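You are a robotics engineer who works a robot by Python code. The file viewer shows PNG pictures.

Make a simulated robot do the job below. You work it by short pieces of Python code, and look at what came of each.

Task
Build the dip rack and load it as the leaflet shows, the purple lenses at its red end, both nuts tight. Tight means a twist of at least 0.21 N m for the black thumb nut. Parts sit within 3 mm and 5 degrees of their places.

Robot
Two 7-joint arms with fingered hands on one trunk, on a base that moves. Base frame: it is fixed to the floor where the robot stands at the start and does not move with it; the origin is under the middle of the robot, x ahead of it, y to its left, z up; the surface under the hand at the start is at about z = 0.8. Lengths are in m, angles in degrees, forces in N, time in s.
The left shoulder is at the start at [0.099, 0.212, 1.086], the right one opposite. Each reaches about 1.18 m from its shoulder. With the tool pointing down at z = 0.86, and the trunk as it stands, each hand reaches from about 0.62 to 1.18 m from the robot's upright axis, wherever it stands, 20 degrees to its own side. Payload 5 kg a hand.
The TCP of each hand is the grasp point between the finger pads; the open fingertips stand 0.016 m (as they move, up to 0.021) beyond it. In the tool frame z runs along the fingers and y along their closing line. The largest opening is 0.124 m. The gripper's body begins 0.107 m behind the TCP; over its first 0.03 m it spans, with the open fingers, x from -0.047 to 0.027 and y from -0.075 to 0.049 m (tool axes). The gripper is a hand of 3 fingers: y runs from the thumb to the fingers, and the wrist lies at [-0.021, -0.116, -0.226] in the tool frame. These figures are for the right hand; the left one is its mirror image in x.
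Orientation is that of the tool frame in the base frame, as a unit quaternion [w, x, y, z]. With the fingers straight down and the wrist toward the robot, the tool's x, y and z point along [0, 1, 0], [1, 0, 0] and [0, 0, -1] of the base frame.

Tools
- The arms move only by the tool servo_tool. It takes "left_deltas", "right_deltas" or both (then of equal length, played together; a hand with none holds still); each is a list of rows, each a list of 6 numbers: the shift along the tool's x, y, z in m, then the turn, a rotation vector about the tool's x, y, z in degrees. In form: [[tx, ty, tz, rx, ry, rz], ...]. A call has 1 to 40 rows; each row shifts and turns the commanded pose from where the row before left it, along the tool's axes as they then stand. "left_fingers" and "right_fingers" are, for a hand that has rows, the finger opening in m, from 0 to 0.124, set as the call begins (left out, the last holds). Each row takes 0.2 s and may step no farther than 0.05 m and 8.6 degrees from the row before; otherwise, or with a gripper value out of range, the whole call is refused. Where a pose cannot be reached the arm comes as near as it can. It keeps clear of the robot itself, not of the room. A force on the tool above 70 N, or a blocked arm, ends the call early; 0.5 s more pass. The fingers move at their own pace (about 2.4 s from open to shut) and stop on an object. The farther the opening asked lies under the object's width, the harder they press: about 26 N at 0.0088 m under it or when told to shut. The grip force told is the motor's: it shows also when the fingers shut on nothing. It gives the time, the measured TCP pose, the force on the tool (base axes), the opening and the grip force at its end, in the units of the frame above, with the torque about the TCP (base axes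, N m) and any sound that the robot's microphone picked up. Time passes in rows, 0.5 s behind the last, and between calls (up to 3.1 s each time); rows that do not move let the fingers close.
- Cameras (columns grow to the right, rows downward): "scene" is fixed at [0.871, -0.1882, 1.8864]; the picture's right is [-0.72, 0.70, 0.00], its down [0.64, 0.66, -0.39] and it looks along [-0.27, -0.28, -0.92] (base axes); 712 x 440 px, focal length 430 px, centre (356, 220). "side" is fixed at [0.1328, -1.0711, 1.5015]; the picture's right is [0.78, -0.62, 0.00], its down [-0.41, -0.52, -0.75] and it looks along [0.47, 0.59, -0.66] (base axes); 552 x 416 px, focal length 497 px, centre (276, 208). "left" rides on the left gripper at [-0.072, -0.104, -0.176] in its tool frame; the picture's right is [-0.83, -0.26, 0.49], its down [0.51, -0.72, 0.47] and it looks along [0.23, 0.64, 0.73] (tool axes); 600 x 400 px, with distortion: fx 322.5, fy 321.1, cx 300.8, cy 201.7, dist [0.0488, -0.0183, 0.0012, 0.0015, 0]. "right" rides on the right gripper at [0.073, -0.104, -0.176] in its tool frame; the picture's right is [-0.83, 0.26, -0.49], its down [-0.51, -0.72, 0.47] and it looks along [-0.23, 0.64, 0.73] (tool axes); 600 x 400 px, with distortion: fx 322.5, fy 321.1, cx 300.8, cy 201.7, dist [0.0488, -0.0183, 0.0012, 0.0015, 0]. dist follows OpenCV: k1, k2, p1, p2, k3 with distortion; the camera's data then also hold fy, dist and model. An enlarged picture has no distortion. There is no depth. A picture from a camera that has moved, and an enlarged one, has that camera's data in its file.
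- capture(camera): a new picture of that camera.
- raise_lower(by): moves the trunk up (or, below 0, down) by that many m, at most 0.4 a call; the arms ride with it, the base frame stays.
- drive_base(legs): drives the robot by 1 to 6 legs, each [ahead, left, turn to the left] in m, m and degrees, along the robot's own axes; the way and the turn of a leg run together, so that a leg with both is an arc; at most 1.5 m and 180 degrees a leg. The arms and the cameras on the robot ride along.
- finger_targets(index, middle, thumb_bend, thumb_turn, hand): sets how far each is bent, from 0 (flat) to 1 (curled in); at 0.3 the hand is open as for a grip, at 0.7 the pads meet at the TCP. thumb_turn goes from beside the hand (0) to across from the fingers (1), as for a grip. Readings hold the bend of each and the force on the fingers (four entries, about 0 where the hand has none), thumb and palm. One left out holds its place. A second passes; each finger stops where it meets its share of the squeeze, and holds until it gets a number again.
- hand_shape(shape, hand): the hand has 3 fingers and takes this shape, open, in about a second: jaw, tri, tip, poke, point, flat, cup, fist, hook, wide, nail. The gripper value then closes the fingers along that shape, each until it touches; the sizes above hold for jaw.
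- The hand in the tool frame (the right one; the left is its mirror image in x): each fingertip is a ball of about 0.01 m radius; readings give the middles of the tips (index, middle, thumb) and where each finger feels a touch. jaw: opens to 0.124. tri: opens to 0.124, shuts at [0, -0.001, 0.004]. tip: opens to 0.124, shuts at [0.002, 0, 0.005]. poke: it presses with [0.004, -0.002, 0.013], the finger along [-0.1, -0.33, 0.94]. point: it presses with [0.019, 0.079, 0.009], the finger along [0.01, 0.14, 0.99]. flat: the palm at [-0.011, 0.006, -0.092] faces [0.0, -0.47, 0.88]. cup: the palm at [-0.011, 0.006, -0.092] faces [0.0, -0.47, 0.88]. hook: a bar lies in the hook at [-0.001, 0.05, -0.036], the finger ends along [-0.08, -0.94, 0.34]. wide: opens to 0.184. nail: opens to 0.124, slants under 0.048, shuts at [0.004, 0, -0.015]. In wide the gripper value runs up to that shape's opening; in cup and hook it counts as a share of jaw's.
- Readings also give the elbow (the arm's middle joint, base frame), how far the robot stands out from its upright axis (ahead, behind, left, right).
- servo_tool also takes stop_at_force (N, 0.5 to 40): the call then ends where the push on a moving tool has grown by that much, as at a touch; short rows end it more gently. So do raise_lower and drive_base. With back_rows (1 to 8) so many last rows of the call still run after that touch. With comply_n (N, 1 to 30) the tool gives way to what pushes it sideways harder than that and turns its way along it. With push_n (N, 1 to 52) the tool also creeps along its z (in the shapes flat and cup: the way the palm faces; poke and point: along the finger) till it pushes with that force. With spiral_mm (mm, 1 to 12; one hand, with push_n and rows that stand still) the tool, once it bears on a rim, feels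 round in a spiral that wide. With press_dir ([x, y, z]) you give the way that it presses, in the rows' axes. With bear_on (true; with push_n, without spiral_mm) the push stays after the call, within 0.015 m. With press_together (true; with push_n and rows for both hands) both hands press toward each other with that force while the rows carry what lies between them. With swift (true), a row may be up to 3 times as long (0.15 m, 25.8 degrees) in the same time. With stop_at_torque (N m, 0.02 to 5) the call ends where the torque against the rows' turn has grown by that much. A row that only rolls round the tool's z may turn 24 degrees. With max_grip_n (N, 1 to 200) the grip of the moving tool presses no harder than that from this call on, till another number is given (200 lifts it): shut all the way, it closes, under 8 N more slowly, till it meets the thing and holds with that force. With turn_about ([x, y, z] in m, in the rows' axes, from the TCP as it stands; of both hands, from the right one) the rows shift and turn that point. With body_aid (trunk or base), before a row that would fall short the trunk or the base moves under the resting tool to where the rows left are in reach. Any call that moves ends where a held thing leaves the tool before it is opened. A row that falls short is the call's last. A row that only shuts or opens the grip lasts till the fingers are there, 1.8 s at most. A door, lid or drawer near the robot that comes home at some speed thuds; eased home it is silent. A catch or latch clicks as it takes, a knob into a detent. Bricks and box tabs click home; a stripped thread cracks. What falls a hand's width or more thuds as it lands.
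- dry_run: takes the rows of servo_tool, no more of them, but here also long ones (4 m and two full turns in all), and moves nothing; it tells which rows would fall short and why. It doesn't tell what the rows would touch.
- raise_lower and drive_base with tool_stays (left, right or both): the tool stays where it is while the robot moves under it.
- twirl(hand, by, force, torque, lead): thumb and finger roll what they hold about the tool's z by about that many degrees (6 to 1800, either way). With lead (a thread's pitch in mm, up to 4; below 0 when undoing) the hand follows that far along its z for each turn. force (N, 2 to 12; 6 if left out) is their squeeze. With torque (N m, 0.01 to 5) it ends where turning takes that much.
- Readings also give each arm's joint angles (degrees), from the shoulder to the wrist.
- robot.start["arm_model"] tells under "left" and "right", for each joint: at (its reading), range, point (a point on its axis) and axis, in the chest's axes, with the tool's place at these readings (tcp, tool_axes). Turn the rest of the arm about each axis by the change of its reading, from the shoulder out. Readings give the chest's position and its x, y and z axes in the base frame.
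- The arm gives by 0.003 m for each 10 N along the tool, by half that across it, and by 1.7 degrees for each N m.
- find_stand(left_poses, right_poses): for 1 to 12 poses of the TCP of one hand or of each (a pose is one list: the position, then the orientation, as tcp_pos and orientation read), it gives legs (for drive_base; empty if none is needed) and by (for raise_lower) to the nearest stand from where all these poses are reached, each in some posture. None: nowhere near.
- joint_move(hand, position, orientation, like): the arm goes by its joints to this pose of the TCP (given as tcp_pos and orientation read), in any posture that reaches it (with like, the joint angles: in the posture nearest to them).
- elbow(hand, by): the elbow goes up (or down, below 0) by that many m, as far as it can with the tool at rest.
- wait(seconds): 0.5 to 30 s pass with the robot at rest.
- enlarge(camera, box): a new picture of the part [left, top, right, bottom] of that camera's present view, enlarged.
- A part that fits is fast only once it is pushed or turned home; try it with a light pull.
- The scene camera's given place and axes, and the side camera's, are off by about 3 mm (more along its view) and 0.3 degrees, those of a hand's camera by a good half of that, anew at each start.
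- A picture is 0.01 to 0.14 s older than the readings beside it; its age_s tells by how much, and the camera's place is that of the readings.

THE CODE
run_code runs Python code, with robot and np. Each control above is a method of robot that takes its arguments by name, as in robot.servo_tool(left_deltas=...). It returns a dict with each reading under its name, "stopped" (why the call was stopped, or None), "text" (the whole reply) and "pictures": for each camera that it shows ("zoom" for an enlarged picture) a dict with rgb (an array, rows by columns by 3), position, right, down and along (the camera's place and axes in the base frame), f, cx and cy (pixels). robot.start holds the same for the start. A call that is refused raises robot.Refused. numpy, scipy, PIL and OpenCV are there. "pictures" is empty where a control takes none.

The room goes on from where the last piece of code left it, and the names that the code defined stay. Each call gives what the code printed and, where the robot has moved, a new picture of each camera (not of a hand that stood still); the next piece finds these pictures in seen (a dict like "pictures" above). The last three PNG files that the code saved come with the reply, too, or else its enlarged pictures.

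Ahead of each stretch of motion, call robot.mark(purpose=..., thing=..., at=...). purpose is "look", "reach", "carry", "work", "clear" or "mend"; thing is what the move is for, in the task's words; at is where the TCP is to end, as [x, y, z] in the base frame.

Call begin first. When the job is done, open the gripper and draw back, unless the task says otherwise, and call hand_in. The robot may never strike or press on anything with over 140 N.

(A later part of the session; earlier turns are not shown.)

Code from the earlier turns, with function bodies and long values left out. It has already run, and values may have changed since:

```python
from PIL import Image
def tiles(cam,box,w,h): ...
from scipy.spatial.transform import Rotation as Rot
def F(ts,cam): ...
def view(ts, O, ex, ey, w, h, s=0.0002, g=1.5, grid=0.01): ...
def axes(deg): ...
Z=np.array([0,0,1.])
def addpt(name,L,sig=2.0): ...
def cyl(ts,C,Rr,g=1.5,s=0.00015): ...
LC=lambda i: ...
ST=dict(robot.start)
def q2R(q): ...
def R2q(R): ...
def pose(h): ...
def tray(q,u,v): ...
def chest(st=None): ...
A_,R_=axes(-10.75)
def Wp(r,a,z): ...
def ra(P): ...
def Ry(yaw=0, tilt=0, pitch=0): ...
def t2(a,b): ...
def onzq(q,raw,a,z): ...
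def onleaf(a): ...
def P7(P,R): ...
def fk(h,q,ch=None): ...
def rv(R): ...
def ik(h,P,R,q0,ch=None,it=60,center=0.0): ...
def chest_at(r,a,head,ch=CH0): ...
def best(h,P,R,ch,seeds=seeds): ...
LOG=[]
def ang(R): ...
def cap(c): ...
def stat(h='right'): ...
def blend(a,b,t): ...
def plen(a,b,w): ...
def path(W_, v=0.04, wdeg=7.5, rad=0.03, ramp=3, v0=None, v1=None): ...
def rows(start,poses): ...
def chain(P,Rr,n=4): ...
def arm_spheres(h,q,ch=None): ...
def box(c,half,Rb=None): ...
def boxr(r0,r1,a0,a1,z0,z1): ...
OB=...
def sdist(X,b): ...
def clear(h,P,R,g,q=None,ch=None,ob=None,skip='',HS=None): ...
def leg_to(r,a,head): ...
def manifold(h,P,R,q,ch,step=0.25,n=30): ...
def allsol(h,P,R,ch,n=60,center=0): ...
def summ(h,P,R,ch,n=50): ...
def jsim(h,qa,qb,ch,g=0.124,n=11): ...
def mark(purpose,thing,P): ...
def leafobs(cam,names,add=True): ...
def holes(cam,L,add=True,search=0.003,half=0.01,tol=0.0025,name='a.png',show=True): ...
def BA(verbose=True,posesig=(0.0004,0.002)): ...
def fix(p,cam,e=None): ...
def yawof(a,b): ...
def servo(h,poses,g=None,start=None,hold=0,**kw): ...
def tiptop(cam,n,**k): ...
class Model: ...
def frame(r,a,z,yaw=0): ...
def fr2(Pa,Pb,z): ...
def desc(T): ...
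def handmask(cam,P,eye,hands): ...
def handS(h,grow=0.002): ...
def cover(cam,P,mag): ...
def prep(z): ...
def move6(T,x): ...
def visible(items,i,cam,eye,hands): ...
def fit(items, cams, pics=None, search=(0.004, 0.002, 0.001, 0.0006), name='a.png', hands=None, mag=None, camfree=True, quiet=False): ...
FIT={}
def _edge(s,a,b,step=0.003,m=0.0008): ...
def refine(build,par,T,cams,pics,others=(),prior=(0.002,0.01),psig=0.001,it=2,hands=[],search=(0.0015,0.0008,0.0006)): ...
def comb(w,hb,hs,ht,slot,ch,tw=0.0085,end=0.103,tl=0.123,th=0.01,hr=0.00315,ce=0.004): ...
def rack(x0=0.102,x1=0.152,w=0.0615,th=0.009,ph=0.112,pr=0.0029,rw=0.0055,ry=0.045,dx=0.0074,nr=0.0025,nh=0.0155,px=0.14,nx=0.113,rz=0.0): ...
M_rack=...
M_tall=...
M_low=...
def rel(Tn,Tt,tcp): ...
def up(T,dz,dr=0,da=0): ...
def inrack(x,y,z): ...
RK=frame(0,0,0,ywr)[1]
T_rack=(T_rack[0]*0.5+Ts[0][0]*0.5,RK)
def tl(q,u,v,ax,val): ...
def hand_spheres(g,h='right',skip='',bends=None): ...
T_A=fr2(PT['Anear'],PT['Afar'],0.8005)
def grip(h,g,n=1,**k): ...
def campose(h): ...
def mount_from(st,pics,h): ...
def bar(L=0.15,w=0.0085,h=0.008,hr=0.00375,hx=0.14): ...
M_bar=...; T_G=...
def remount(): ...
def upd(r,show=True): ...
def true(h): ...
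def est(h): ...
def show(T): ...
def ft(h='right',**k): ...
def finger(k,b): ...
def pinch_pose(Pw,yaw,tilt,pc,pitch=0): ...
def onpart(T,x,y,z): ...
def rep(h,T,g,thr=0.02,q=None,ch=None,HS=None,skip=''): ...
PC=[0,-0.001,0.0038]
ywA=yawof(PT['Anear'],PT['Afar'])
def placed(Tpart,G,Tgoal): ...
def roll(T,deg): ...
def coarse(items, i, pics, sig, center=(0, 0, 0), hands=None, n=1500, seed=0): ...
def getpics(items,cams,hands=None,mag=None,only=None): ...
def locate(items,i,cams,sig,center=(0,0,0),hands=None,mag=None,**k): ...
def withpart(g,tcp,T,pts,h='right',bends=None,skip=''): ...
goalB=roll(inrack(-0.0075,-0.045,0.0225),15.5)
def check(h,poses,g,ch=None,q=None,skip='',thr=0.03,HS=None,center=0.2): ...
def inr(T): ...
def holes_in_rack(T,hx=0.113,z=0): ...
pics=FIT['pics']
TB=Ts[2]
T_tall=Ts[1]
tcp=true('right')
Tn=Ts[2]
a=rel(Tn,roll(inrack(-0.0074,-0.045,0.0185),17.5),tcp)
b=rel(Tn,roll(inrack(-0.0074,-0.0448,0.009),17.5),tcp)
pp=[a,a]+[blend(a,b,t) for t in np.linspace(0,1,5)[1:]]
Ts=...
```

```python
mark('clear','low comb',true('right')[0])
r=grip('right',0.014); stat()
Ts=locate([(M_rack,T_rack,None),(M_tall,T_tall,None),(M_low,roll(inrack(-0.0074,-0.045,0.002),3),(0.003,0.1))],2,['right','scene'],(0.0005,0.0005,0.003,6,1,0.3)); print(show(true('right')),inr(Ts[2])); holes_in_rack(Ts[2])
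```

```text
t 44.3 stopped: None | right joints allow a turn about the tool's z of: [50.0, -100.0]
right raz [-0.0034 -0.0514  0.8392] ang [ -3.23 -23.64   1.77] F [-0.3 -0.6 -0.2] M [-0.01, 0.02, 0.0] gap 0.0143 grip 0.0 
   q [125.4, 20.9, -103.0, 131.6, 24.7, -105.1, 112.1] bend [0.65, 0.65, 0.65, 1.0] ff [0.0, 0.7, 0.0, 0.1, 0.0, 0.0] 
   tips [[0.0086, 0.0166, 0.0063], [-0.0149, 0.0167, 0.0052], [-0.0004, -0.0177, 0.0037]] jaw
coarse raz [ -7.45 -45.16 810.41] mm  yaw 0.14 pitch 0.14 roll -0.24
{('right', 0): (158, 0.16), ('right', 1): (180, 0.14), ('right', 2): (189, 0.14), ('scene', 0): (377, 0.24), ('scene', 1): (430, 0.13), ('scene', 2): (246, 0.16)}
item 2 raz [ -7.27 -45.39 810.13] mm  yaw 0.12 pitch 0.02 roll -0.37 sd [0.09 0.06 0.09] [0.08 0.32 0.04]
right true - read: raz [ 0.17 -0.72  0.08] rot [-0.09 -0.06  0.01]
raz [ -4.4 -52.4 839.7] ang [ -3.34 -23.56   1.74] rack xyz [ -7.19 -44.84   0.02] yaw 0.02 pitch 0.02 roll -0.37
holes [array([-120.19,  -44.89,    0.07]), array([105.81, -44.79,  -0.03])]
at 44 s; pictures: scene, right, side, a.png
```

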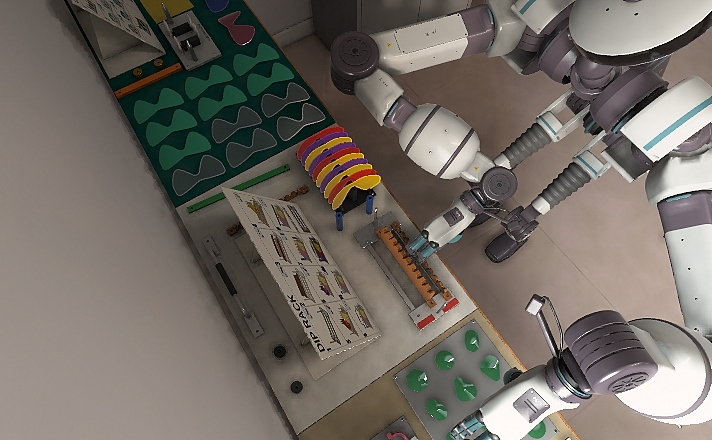

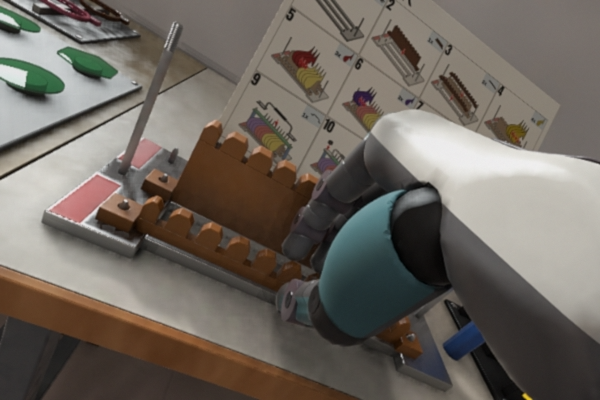

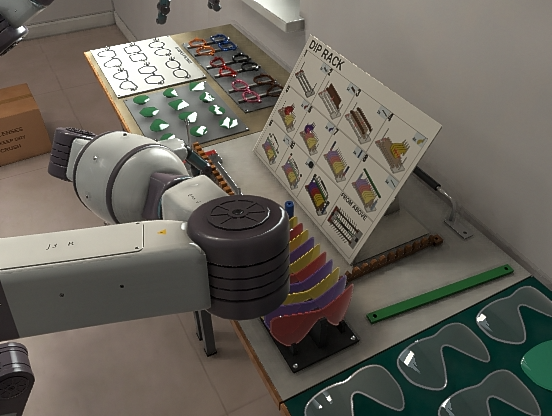

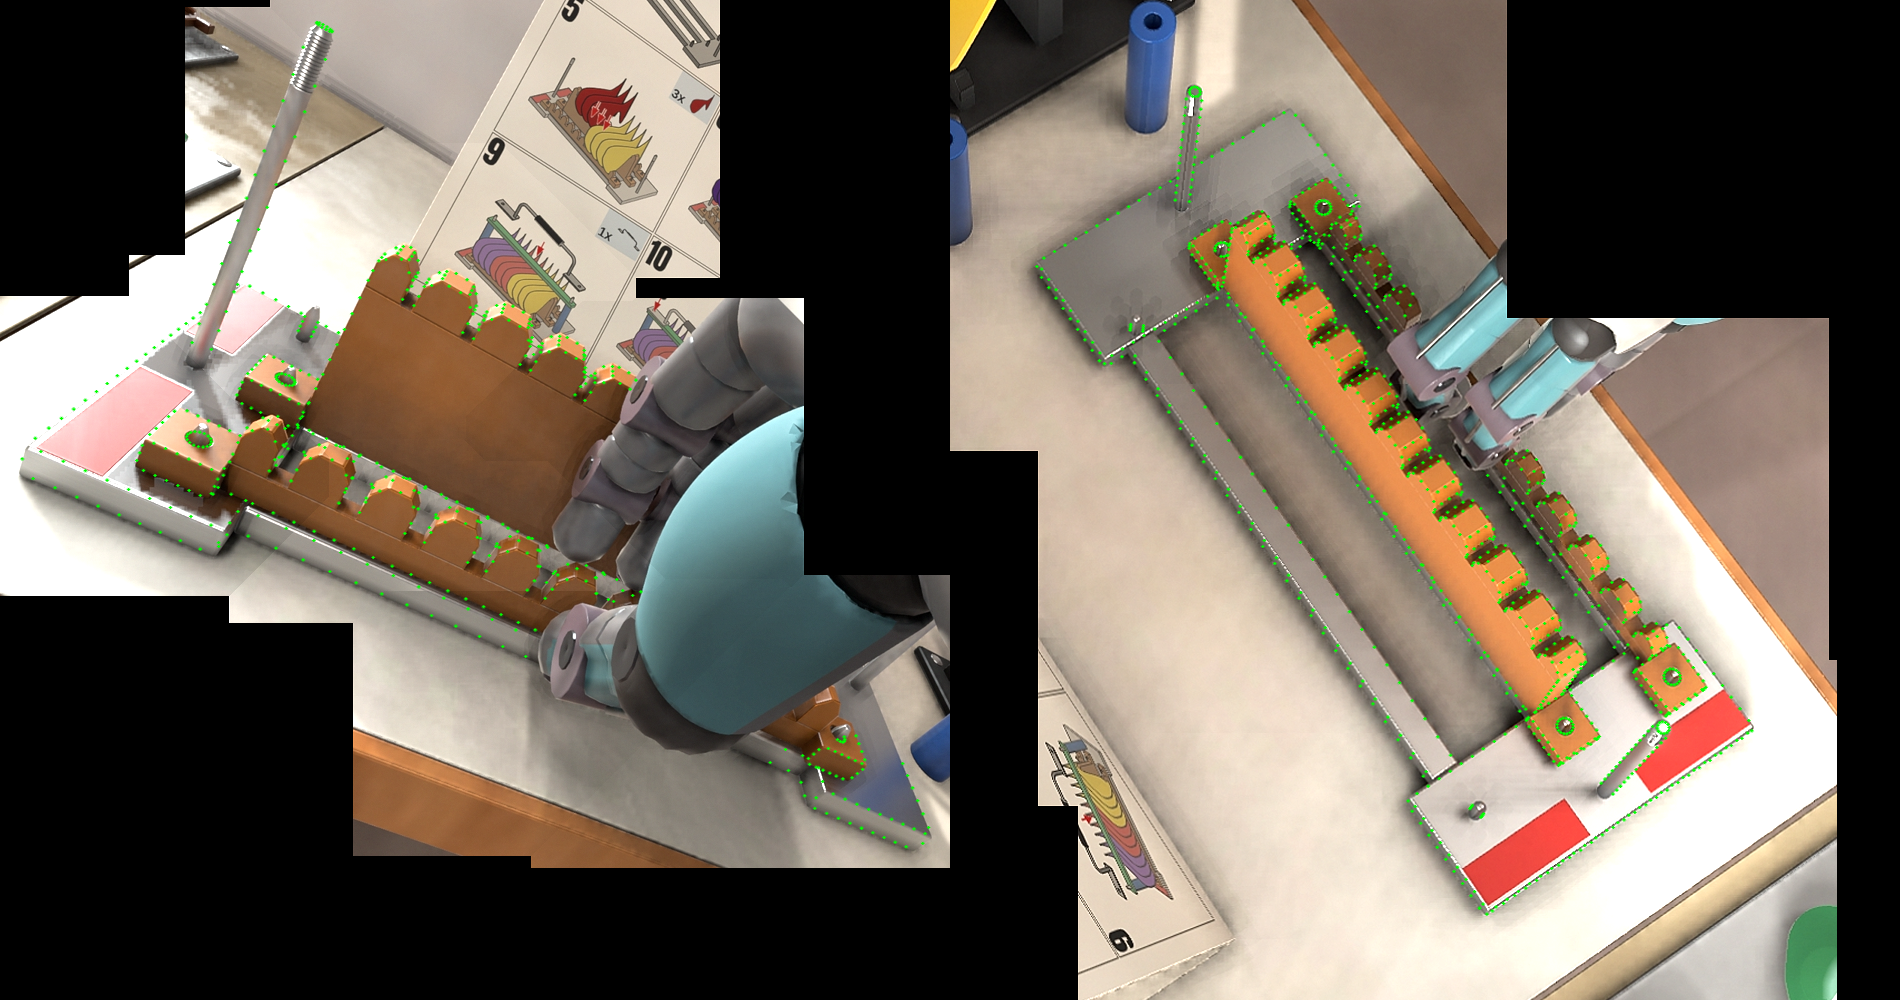

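```python
T_near=Ts[2]; tcp=true('right'); OB['near']=boxr(-0.111,0.096,-0.049,-0.042,0.81,0.8355)
GA=pinch_pose(onpart(T_A,0.044,0,0.0172),ywA,-5,PC); HA=up(GA,0.028,0,0.018); rep('right',GA,0.018); rep('right',HA,0.018)
pp=path([tcp,up(tcp,0.03,0,-0.002),(Wp(0.0,-0.06,0.95),Ry(0,-18)),(Wp(0.2,0.01,0.97),Ry(30,-5)),(Wp(0.415,0.13,0.94),Ry(80,-5)),(Wp(0.405,0.285,0.865),Ry(ywA,-5)),HA],v=0.042,rad=[0.015,0.04,0.1,0.07,0.04])
check('right',pp,0.018,center=0)
d=robot.dry_run(right_deltas=rows(tcp,pp))['text']; print(d)
```

```text
raz [335.4 261.1 821.6] ang [90.54 -5.    0.  ] ik 0.0000 m23 {'leaflet': (np.float64(7.4), 'palm'), 'leafbase': (np.float64(4.6), 'm'), 'table': (np.float64(6.4), 't'), 'combA': (np.float64(4.5), 't')}
raz [335.4 279.1 849.6] ang [90.54 -5.    0.  ] ik 0.0000 m23 {'leaflet': (np.float64(8.7), 'palm'), 'combA': (np.float64(13.9), 't')}
22 rows; ik err 0.0001 margin (9, 1, array([ 128.,   21., -100.,  133.,   29., -106.,  111.])) end [122.  27. -83.  33. 125. -87. -86.] {'leaflet': (9, 'palm', 21), 'table': (29, 't', 0), 'tall': (4, 'm', 0), 'combA': (13, 'i', 20), 'near': (9, 'm', 0)}
every row is in reach
right fingertips at the last pose, as now bent (base frame): [[0.757, -0.696, 0.842], [0.781, -0.701, 0.843], [0.76, -0.732, 0.841]]
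at 44 s; pictures: scene, side
```

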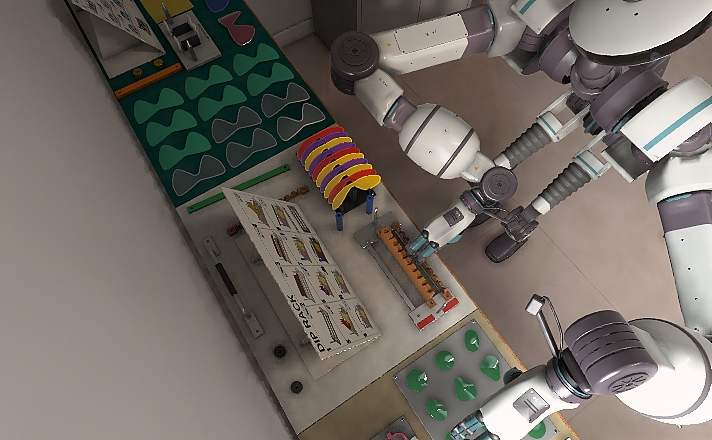

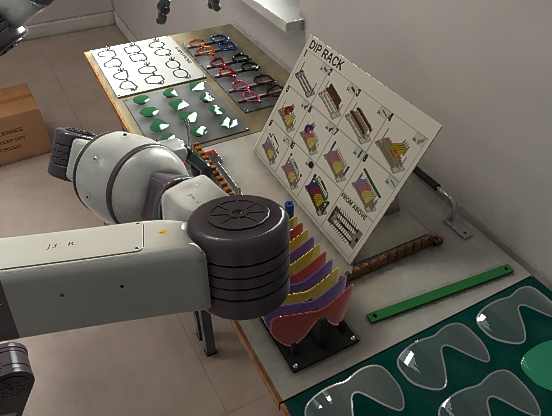

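```python
HA2=up(HA,0.006,0.001,0.008)
pp=path([tcp,up(tcp,0.03,0,-0.003),(Wp(0.0,-0.06,0.95),Ry(0,-18)),(Wp(0.2,0.01,0.97),Ry(30,-5)),(Wp(0.415,0.13,0.94),Ry(80,-5)),(Wp(0.405,0.288,0.87),Ry(ywA,-5)),HA2],v=0.042,rad=[0.015,0.04,0.1,0.07,0.04],v1=4)
check('right',pp,0.014,center=0)
mark('reach','second low comb',HA2[0])
r=servo('right',pp,start=tcp); stat(); print(ra(ST['right_elbow']))
Ts=fit([(M_low,T_A,None),(M_bar,T_G,None)],['right']); print(show(true('right')),show(HA2))
```

```text
23 rows; ik err 0.0001 margin (9, 1, array([ 128.,   21., -100.,  133.,   29., -106.,  111.])) end [123.  25. -82.  28. 125. -89. -88.] {'leaflet': (13, 'palm', 22), 'table': (30, 't', 0), 'tall': (6, 'm', 0), 'combA': (18, 'i', 21), 'near': (7, 'm', 0)}
t 49.5 stopped: None | right joints allow a turn about the tool's z of: [210.0, 0.0]
right raz [0.3349 0.2885 0.8532] ang [90.64 -5.28  0.12] F [-0.5 -0.7 -0.5] M [-0.02, -0.01, -0.01] gap 0.0149 grip 0.1 
   q [121.9, 23.7, -77.8, 26.3, 121.2, -90.1, -88.0] bend [0.66, 0.66, 0.65, 1.0] ff [0.1, 0.0, 0.0, 0.1, 0.1, 0.1] 
   tips [[0.0092, 0.0164, 0.0055], [-0.0149, 0.0167, 0.0052], [-0.0006, -0.016, 0.0024]] jaw
[ 0.4506 -0.13    1.0641]
{('right', 0): (7, 0.16), ('right', 1): (1, 0.59)}
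right true - read: raz [ 0.62 -0.19 -0.31] rot [ 0.02 -0.02  0.06]
raz [335.6 288.2 853.1] ang [90.72 -5.24  0.17] raz [336.4 287.1 855.6] ang [90.54 -5.    0.  ]
at 50 s; pictures: scene, right, side, a.png
```

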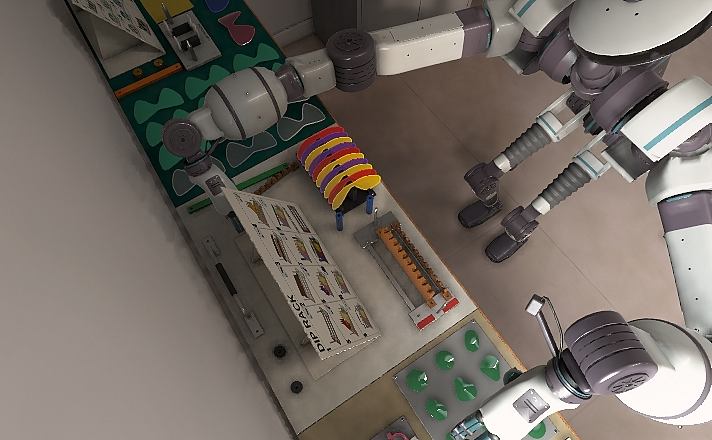

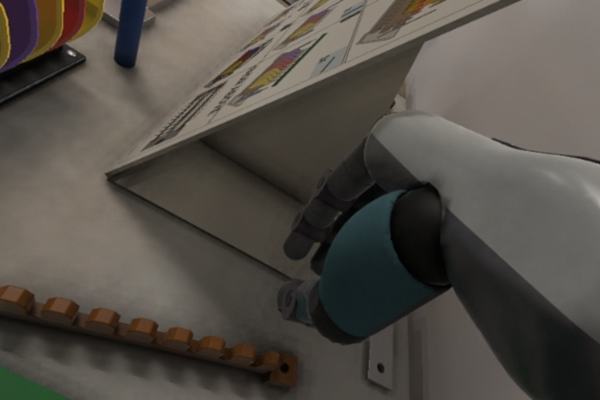

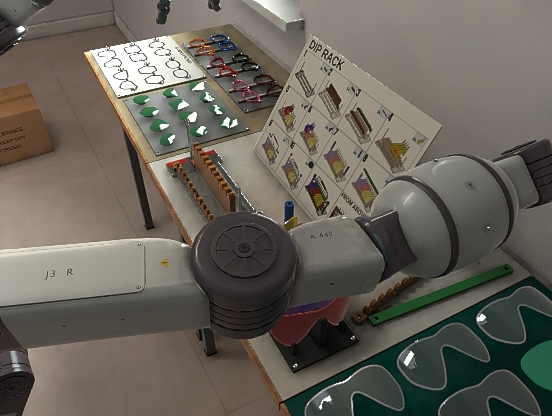

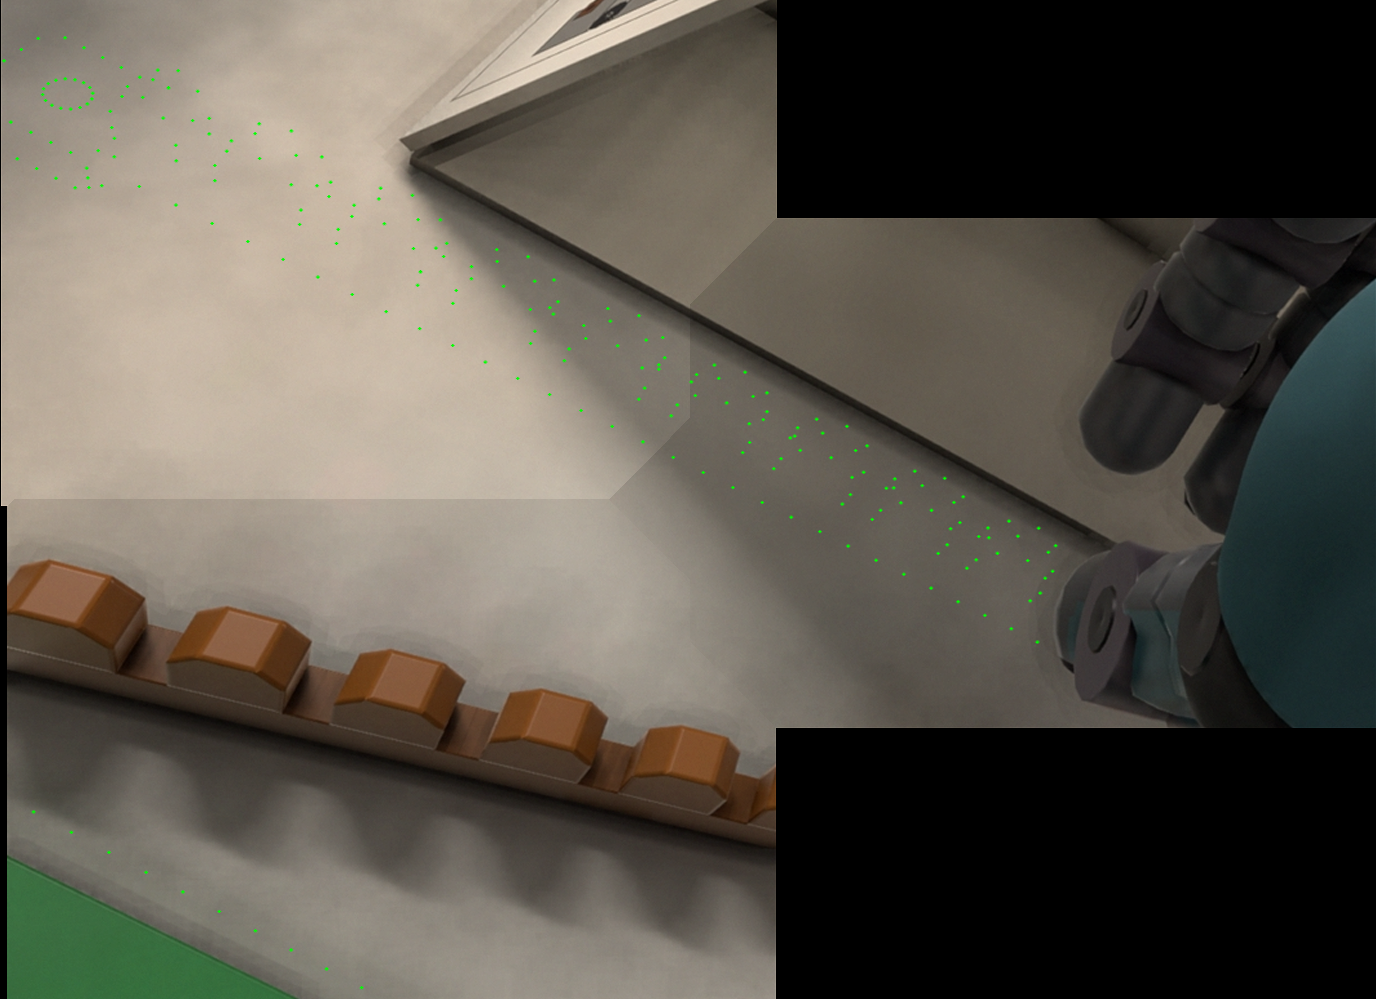

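```python
print(LOG[-1]['text'])
T2=F(tiles('scene',[165,110,400,270],118,73),'scene'); T3=F(tiles('side',[215,190,530,390],110,83),'side')
O=Wp(0.34,0.17,0.81)
Image.fromarray(np.hstack([view(T2,O,R_,A_,0.36,0.54,s=0.0005,grid=0.02),view(T3,O,R_,A_,0.36,0.54,s=0.0005,grid=0.02)])).save('a.png')
print([ra(p[0]).round(3).tolist() for p in pp])
```

```text
t: 49.5
left_tcp_pos: [0.7035, -0.0289, 1.0789]
left_orientation: [-0.001, 0.707, 0.707, -0.001]
left_contact_force: [0.4, 1.0, 0.0]
left_moment: [0.02, 0.01, -0.01]
left_finger_gap: 0.1239
left_finger_force: 0.0
left_shape: jaw
left_bend: [0.3, 0.3, 0.3, 0.97]
left_finger forces: [0.1, 0.0, 0.1, 0.0, 0.0, 0.1]
left_fingertips: [[-0.0093, 0.0708, 0.0041], [0.0162, 0.0716, 0.0054], [0.0, -0.0719, 0.0019]]
left_joint angles: [111.4, 59.8, -42.5, 102.9, 62.1, -98.7, 39.7]
left_elbow: [0.3322, 0.2502, 1.048]
right_tcp_pos: [0.7704, -0.717, 0.8532]
right_orientation: [0.003, 0.088, 0.995, 0.046]
right_contact_force: [-0.6, 0.6, -0.5]
right_moment: [-0.02, -0.01, -0.01]
right_finger_gap: 0.0149
right_finger_force: 0.1
right_shape: jaw
right_bend: [0.66, 0.66, 0.65, 1.0]
right_finger forces: [0.1, 0.0, 0.0, 0.1, 0.1, 0.1]
right_fingertips: [[0.0092, 0.0164, 0.0055], [-0.0149, 0.0167, 0.0052], [-0.0006, -0.016, 0.0024]]
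right_joint angles: [121.9, 23.7, -77.8, 26.3, 121.2, -90.1, -88.0]
right_elbow: [0.3377, -0.7526, 1.0641]
right joints allow a turn about the tool's z of: [210.0, 0.0]
trunk travel left (down, up): [-0.276, 0.288]
robot x, y, heading: [-0.1351, -0.2844, -10.8]
stands out: [1.034, 0.297, 0.707, 0.502]
chest position: [-0.0527, -0.3, 1.0994]
chest axes: [[0.7944, -0.1512, -0.5882], [0.1869, 0.9824, -0.0001], [0.5779, -0.1099, 0.8087]]
[[-0.004, -0.053, 0.85], [-0.004, -0.055, 0.87], [-0.003, -0.057, 0.901], [0.008, -0.056, 0.939], [0.042, -0.045, 0.954], [0.081, -0.032, 0.958], [0.119, -0.018, 0.962], [0.157, -0.004, 0.964], [0.195, 0.012, 0.965], [0.231, 0.029, 0.964], [0.265, 0.046, 0.961], [0.296, 0.064, 0.957], [0.328, 0.081, 0.952], [0.359, 0.099, 0.948], [0.388, 0.121, 0.941], [0.407, 0.155, 0.928], [0.411, 0.192, 0.913], [0.409, 0.229, 0.896], [0.405, 0.266, 0.879], [0.384, 0.286, 0.866], [0.36, 0.287, 0.861], [0.344, 0.287, 0.857], [0.336, 0.287, 0.856]]
at 50 s; pictures: a.png
```

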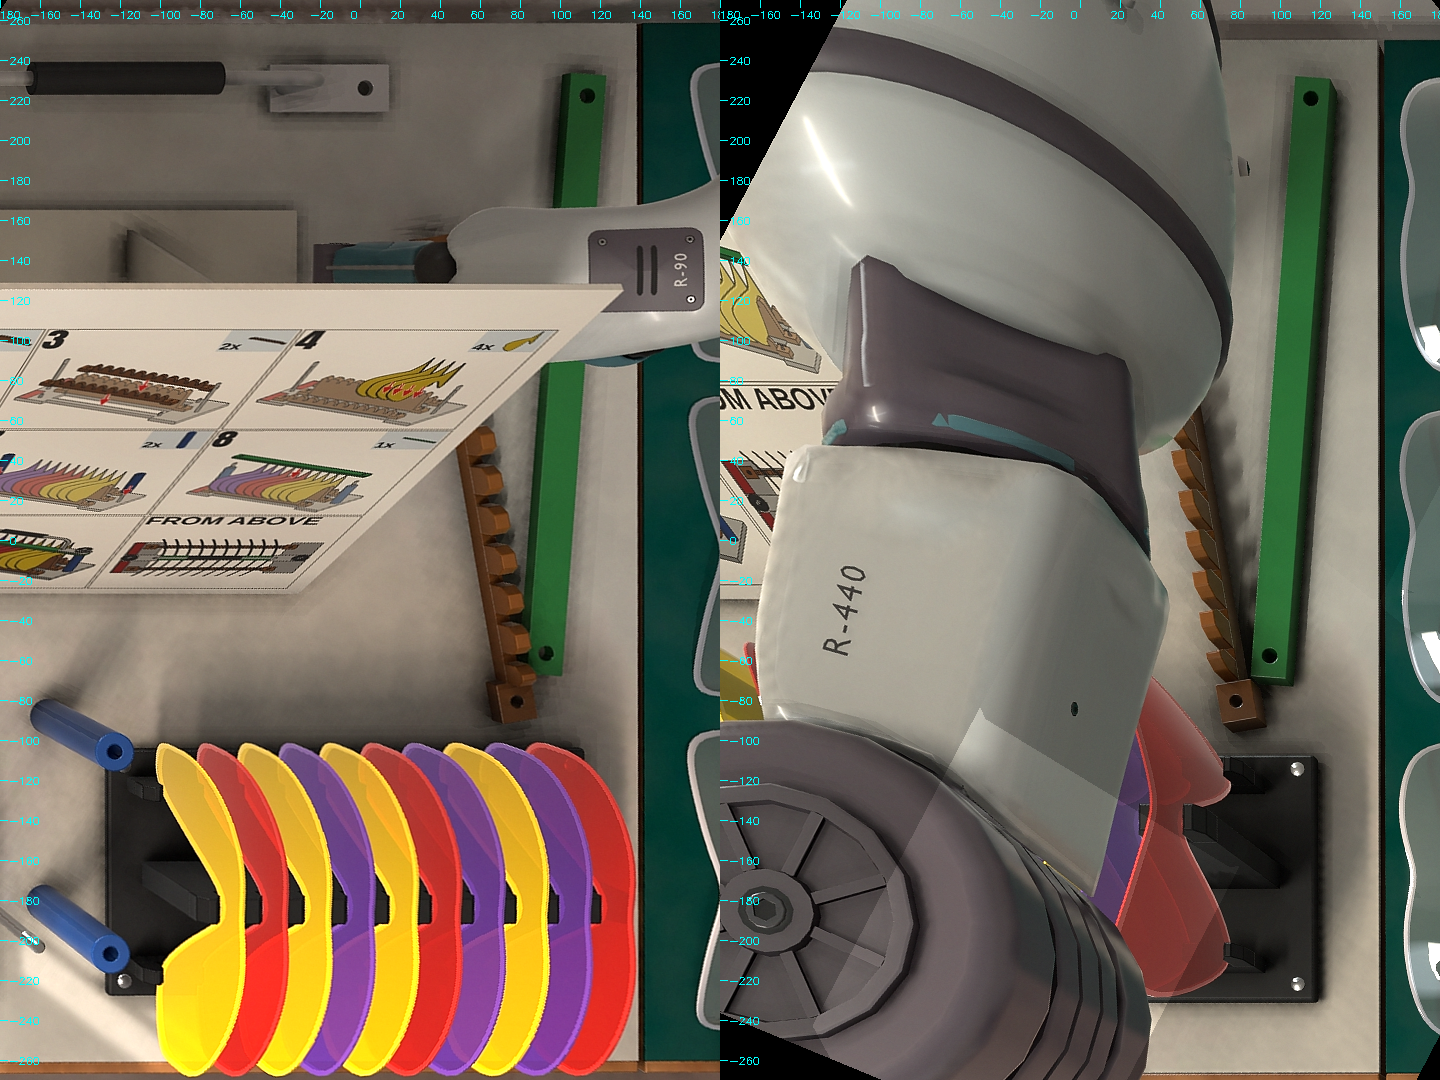

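```python
TA0=frame(0.398,0.201,0.8005,100.2); TG0=frame(0.4435,0.253,0.8005,85.3)
M_leaf=Model(); M_leaf.solid([Wp(r_,0.1437+t*0.1504+d,0.805+t*0.26) for r_ in(-0.11,0.314) for t in(0,1) for d in(-0.002,0.006)]); I0=(np.zeros(3),np.eye(3)); M_leaf.pts=[np.zeros(3)];M_leaf.tan=[Z]
its=[[M_low,TA0,(0.003,0.03)],[M_bar,TG0,(0.003,0.02)],[M_leaf,I0,'occ']]
pics=getpics(its,['scene','side','right'])
its[0][1]=coarse(its,0,pics,(0.002,0.002,0.0002,0.3,0.1,1.0)); its[1][1]=coarse(its,1,pics,(0.001,0.002,0.0002,0.3,0.1,0.6))
Ts=fit(its,['scene','side','right'],pics=pics,search=(0.002,0.001,0.0006)); print(show(true('right')))
```

```text
{('scene', 0): (171, 0.19), ('scene', 1): (159, 0.06), ('side', 0): (164, 0.12), ('side', 1): (194, 0.06), ('right', 0): (198, 0.08), ('right', 1): (7, 0.03)}
item 0 raz [398.62 200.83 800.28] mm  yaw 99.86 pitch 0.15 roll 0.56 sd [0.07 0.09 0.17] [0.23 0.11 0.05]
item 1 raz [444.24 252.92 800.53] mm  yaw 85.75 pitch 0.01 roll -1.05 sd [0.1  0.08 0.07] [0.46 0.13 0.02]
right true - read: raz [0.13 0.46 0.3 ] rot [-0.01 -0.11 -0.01]
raz [335.1 288.8 853.7] ang [90.64 -5.15  0.19]
at 50 s; pictures: a.png
```

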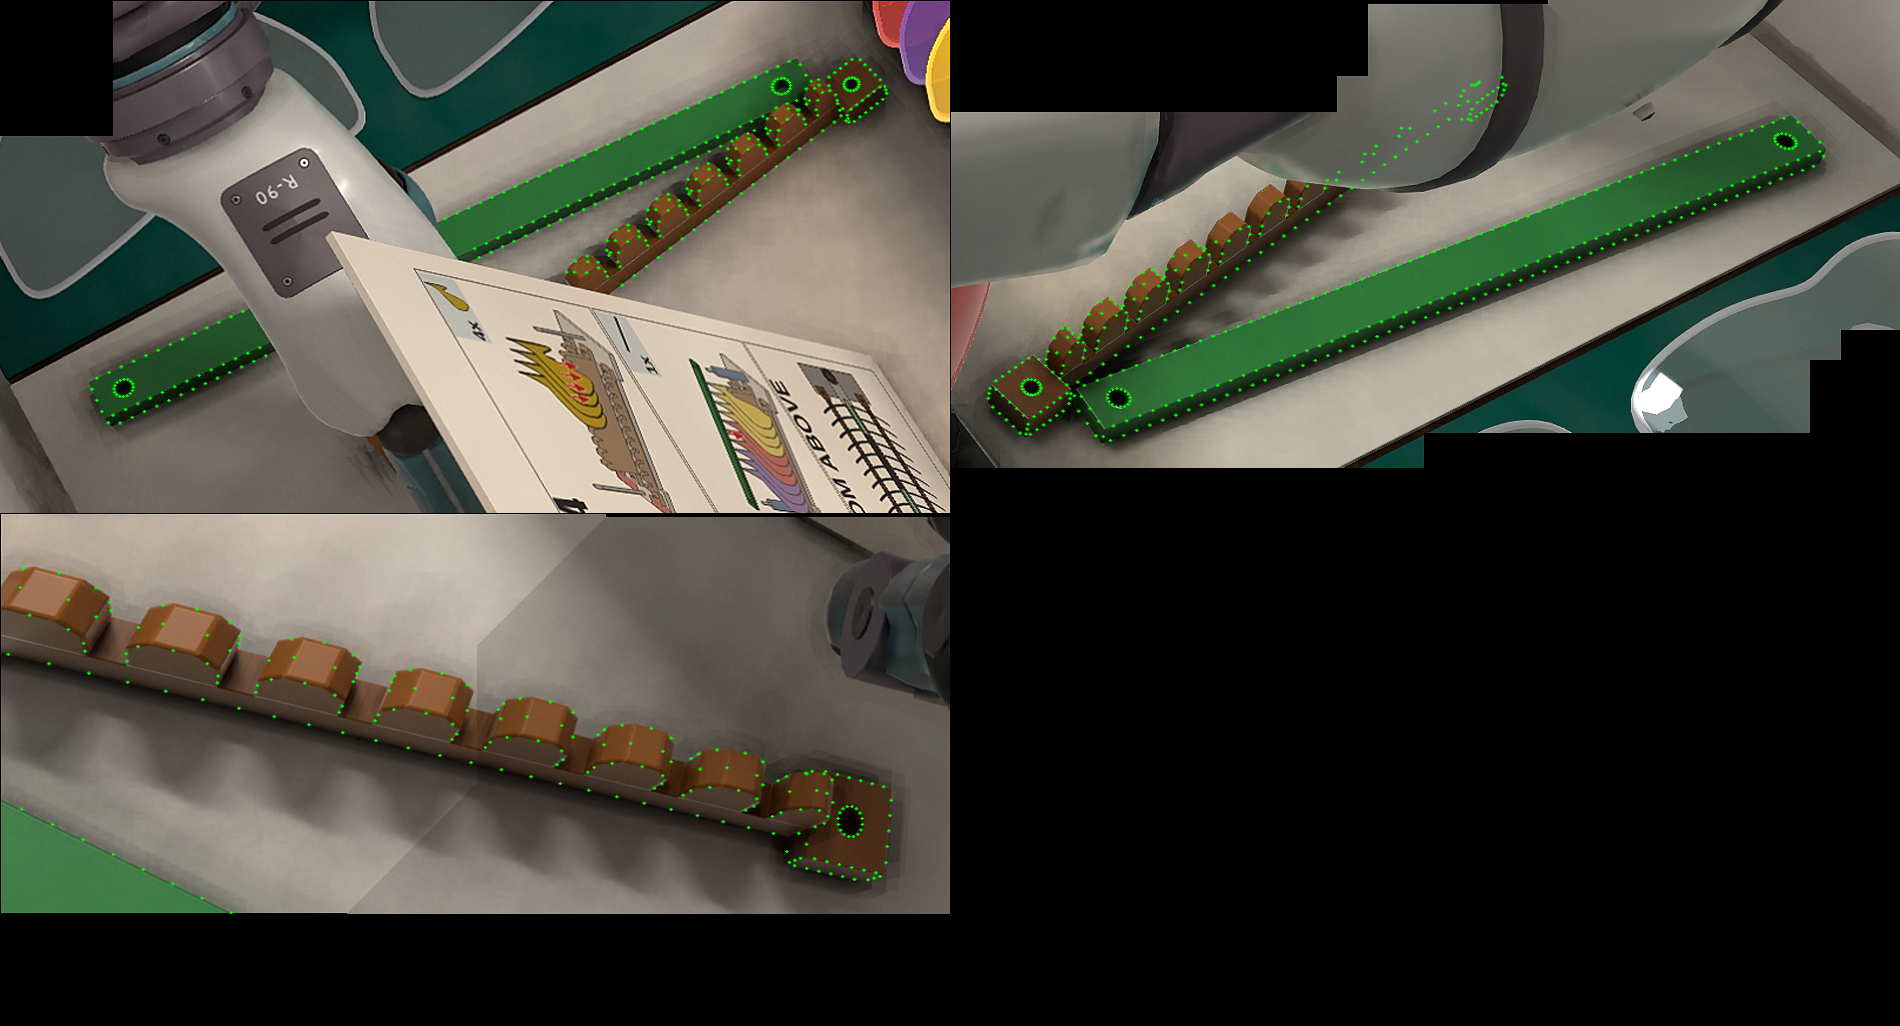

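```python
T_A,T_G=Ts[0],Ts[1]; T_A=frame(0.3986,0.2008,0.8005,99.86); T_G=frame(0.4442,0.2529,0.8005,85.75); tcp=true('right')
OB['combA']=box([0.3986,0.2008,0.813],[0.0036,0.103,0.0128],Rot.from_rotvec([0,0,np.radians(9.86)]).as_matrix()); OB['green']=box([0.4442,0.2529,0.804],[0.009,0.151,0.0042],Rot.from_rotvec([0,0,np.radians(-4.25)]).as_matrix())
def arm_spheres(h,q,ch=None):
    p,R,pts,axs=fk(h,q,ch); S=[];N=[]
    e=axs[5]; u=np.cross(e,axs[4]); u/=np.linalg.norm(u); v=np.cross(e,u)
    for d in(-0.042,0,0.042):
        for a in np.arange(0,6.28,0.52): S.append((*(pts[5]+e*d+0.037*(np.cos(a)*u+np.sin(a)*v)),.016));N.append('wrist')
    f=(pts[4]-pts[5]);f/=np.linalg.norm(f)
    c=chain([pts[5]+f*0.06,pts[5]+f*0.12,pts[5]+f*0.19,pts[5]+f*0.27,pts[3],pts[1]],[.05,.074,.08,.055,.08,.075],4);S+=c;N+=['arm']*len(c)
    return np.array(S),N
GA=pinch_pose(onpart(T_A,0.004,0,0.0177),97,-5,PC); rep('right',GA,0.018)
pp=path([tcp,(Wp(0.392,0.282,0.866),Ry(93,-5)),up(GA,0.042),up(GA,0.028)],v=0.022,rad=[0.03,0.012]); check('right',pp,0.018,center=0)
mark('reach','second low comb',GA[0])
r=servo('right',pp,g=0.018,start=tcp); stat()
Ts=fit([(M_low,T_A,(0.002,0.02)),(M_bar,T_G,None)],['right']); print(show(true('right')),show(up(GA,0.028)))
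```

```text
raz [397.3 204.7 822.1] ang [97. -5.  0.] ik 0.0000 m26 {'table': (np.float64(6.9), 't'), 'green': (np.float64(7.3), 't'), 'combA': (np.float64(4.5), 't')}
10 rows; ik err 0.0001 margin (20, 3, array([123.,  25., -78.,  22., 121., -95., -93.])) end [119.  41. -77.  52. 123. -90. -85.] {'leaflet': (15, 'palm', 1), 'green': (30, 't', 9), 'combA': (14, 't', 9)}
t 52.0 stopped: None | right joints allow a turn about the tool's z of: [260.0, -40.0]
right raz [0.3964 0.2049 0.8484] ang [96.97 -5.05 -0.06] F [ 0.1  0.  -0.8] M [-0.01, -0.02, -0.01] gap 0.0185 grip 0.1 
   q [119.9, 40.8, -79.5, 52.4, 124.3, -88.8, -85.6] bend [0.64, 0.64, 0.64, 1.0] ff [0.0, 0.1, 0.0, 0.0, 0.0, 0.1] 
   tips [[0.0088, 0.0189, 0.0049], [-0.0155, 0.0175, 0.0052], [-0.0002, -0.0201, 0.0039]] jaw
{('right', 0): (165, 0.13), ('right', 1): (111, 0.14)}
item 0 raz [398.69 200.8  800.02] mm  yaw 99.88 pitch -0.09 roll -0.59 sd [0.15 0.27 0.52] [0.45 0.17 0.1 ]
right true - read: raz [-0.49  0.39  0.81] rot [0.04 0.02 0.09]
raz [397.6 204.9 850.6] ang [96.98 -5.11 -0.09] raz [397.3 204.7 850.1] ang [97. -5.  0.]
at 52 s; pictures: scene, right, side, a.png
```

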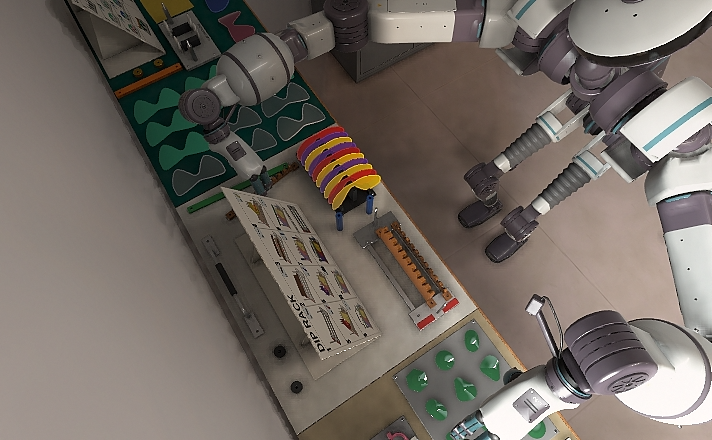

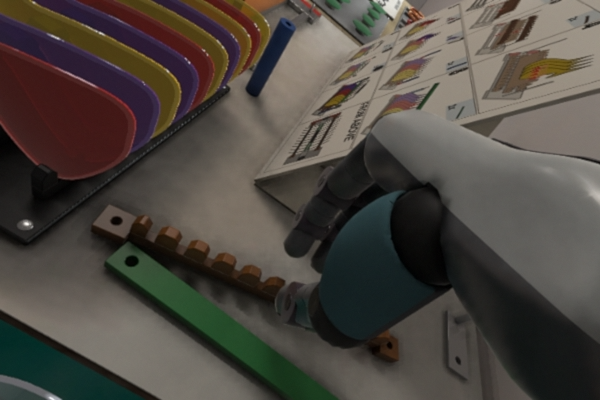

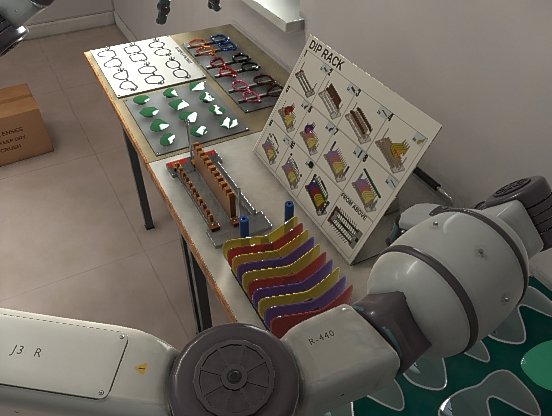

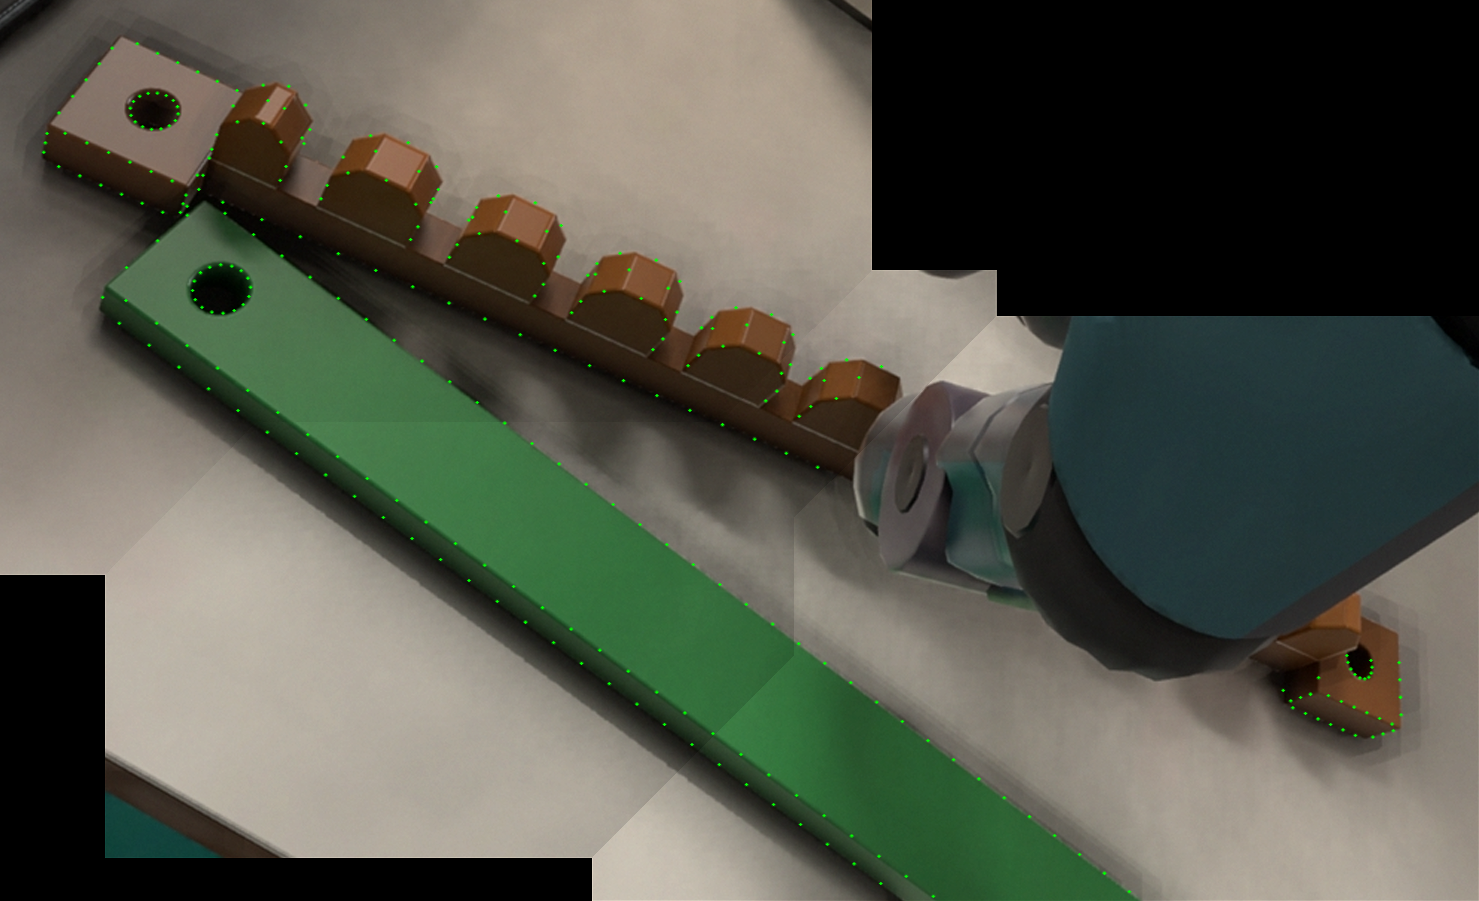

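```python
tcp=true('right')
r=servo('right',path([tcp,GA],v=0.01,ramp=1),start=tcp,stop_at_force=5); stat()
r=grip('right',0.0,2,max_grip_n=18); stat()
Ts=locate([(M_low,T_A,(0.003,0.1)),(M_bar,T_G,None)],0,['right'],(0.001,0.0015,0.001,4,1,3),center=(0,0,0.017)); print(show(true('right')))
```

```text
t 53.6 stopped: None | right joints allow a turn about the tool's z of: [260.0, -50.0]
right raz [0.3979 0.2056 0.8198] ang [96.86 -5.05 -0.17] F [ 0.4  0.7 -0.2] M [-0.01, -0.04, -0.04] gap 0.0185 grip 0.0 
   q [118.0, 40.5, -80.4, 51.8, 124.5, -87.2, -87.4] bend [0.64, 0.64, 0.64, 1.0] ff [0.1, 0.0, 0.0, 0.0, 0.0, 0.0] 
   tips [[0.0088, 0.0189, 0.0049], [-0.0155, 0.0175, 0.0052], [-0.0002, -0.0201, 0.0039]] jaw
t 54.9 stopped: None | right joints allow a turn about the tool's z of: [260.0, -50.0]
right raz [0.3983 0.2059 0.82  ] ang [96.85 -5.17 -0.05] F [-0.3 -0.8 -0.3] M [-0.02, -0.02, 0.0] gap 0.0045 grip 18.4 
   q [118.0, 40.6, -80.3, 51.8, 124.5, -87.1, -87.4] bend [0.7, 0.69, 0.68, 1.0] ff [5.7, 3.1, 0.0, 0.0, 8.6, 0.0] 
   tips [[0.0072, 0.0091, 0.005], [-0.0154, 0.0111, 0.0038], [0.0001, -0.0125, 0.0028]] jaw
coarse raz [399.69 201.11 798.39] mm  yaw 99.91 pitch 0.21 roll -1.12
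{('right', 0): (168, 0.13), ('right', 1): (113, 0.15)}
item 0 raz [398.69 200.76 798.86] mm  yaw 99.95 pitch -0.06 roll -0.76 sd [0.16 0.3  0.51] [0.49 0.17 0.11]
right true - read: raz [-0.44 -0.32  0.87] rot [ 0.05 -0.01  0.15]
raz [396.7 204.4 821. ] ang [97.07 -5.03 -0.12]
at 55 s; pictures: scene, right, side, a.png
```

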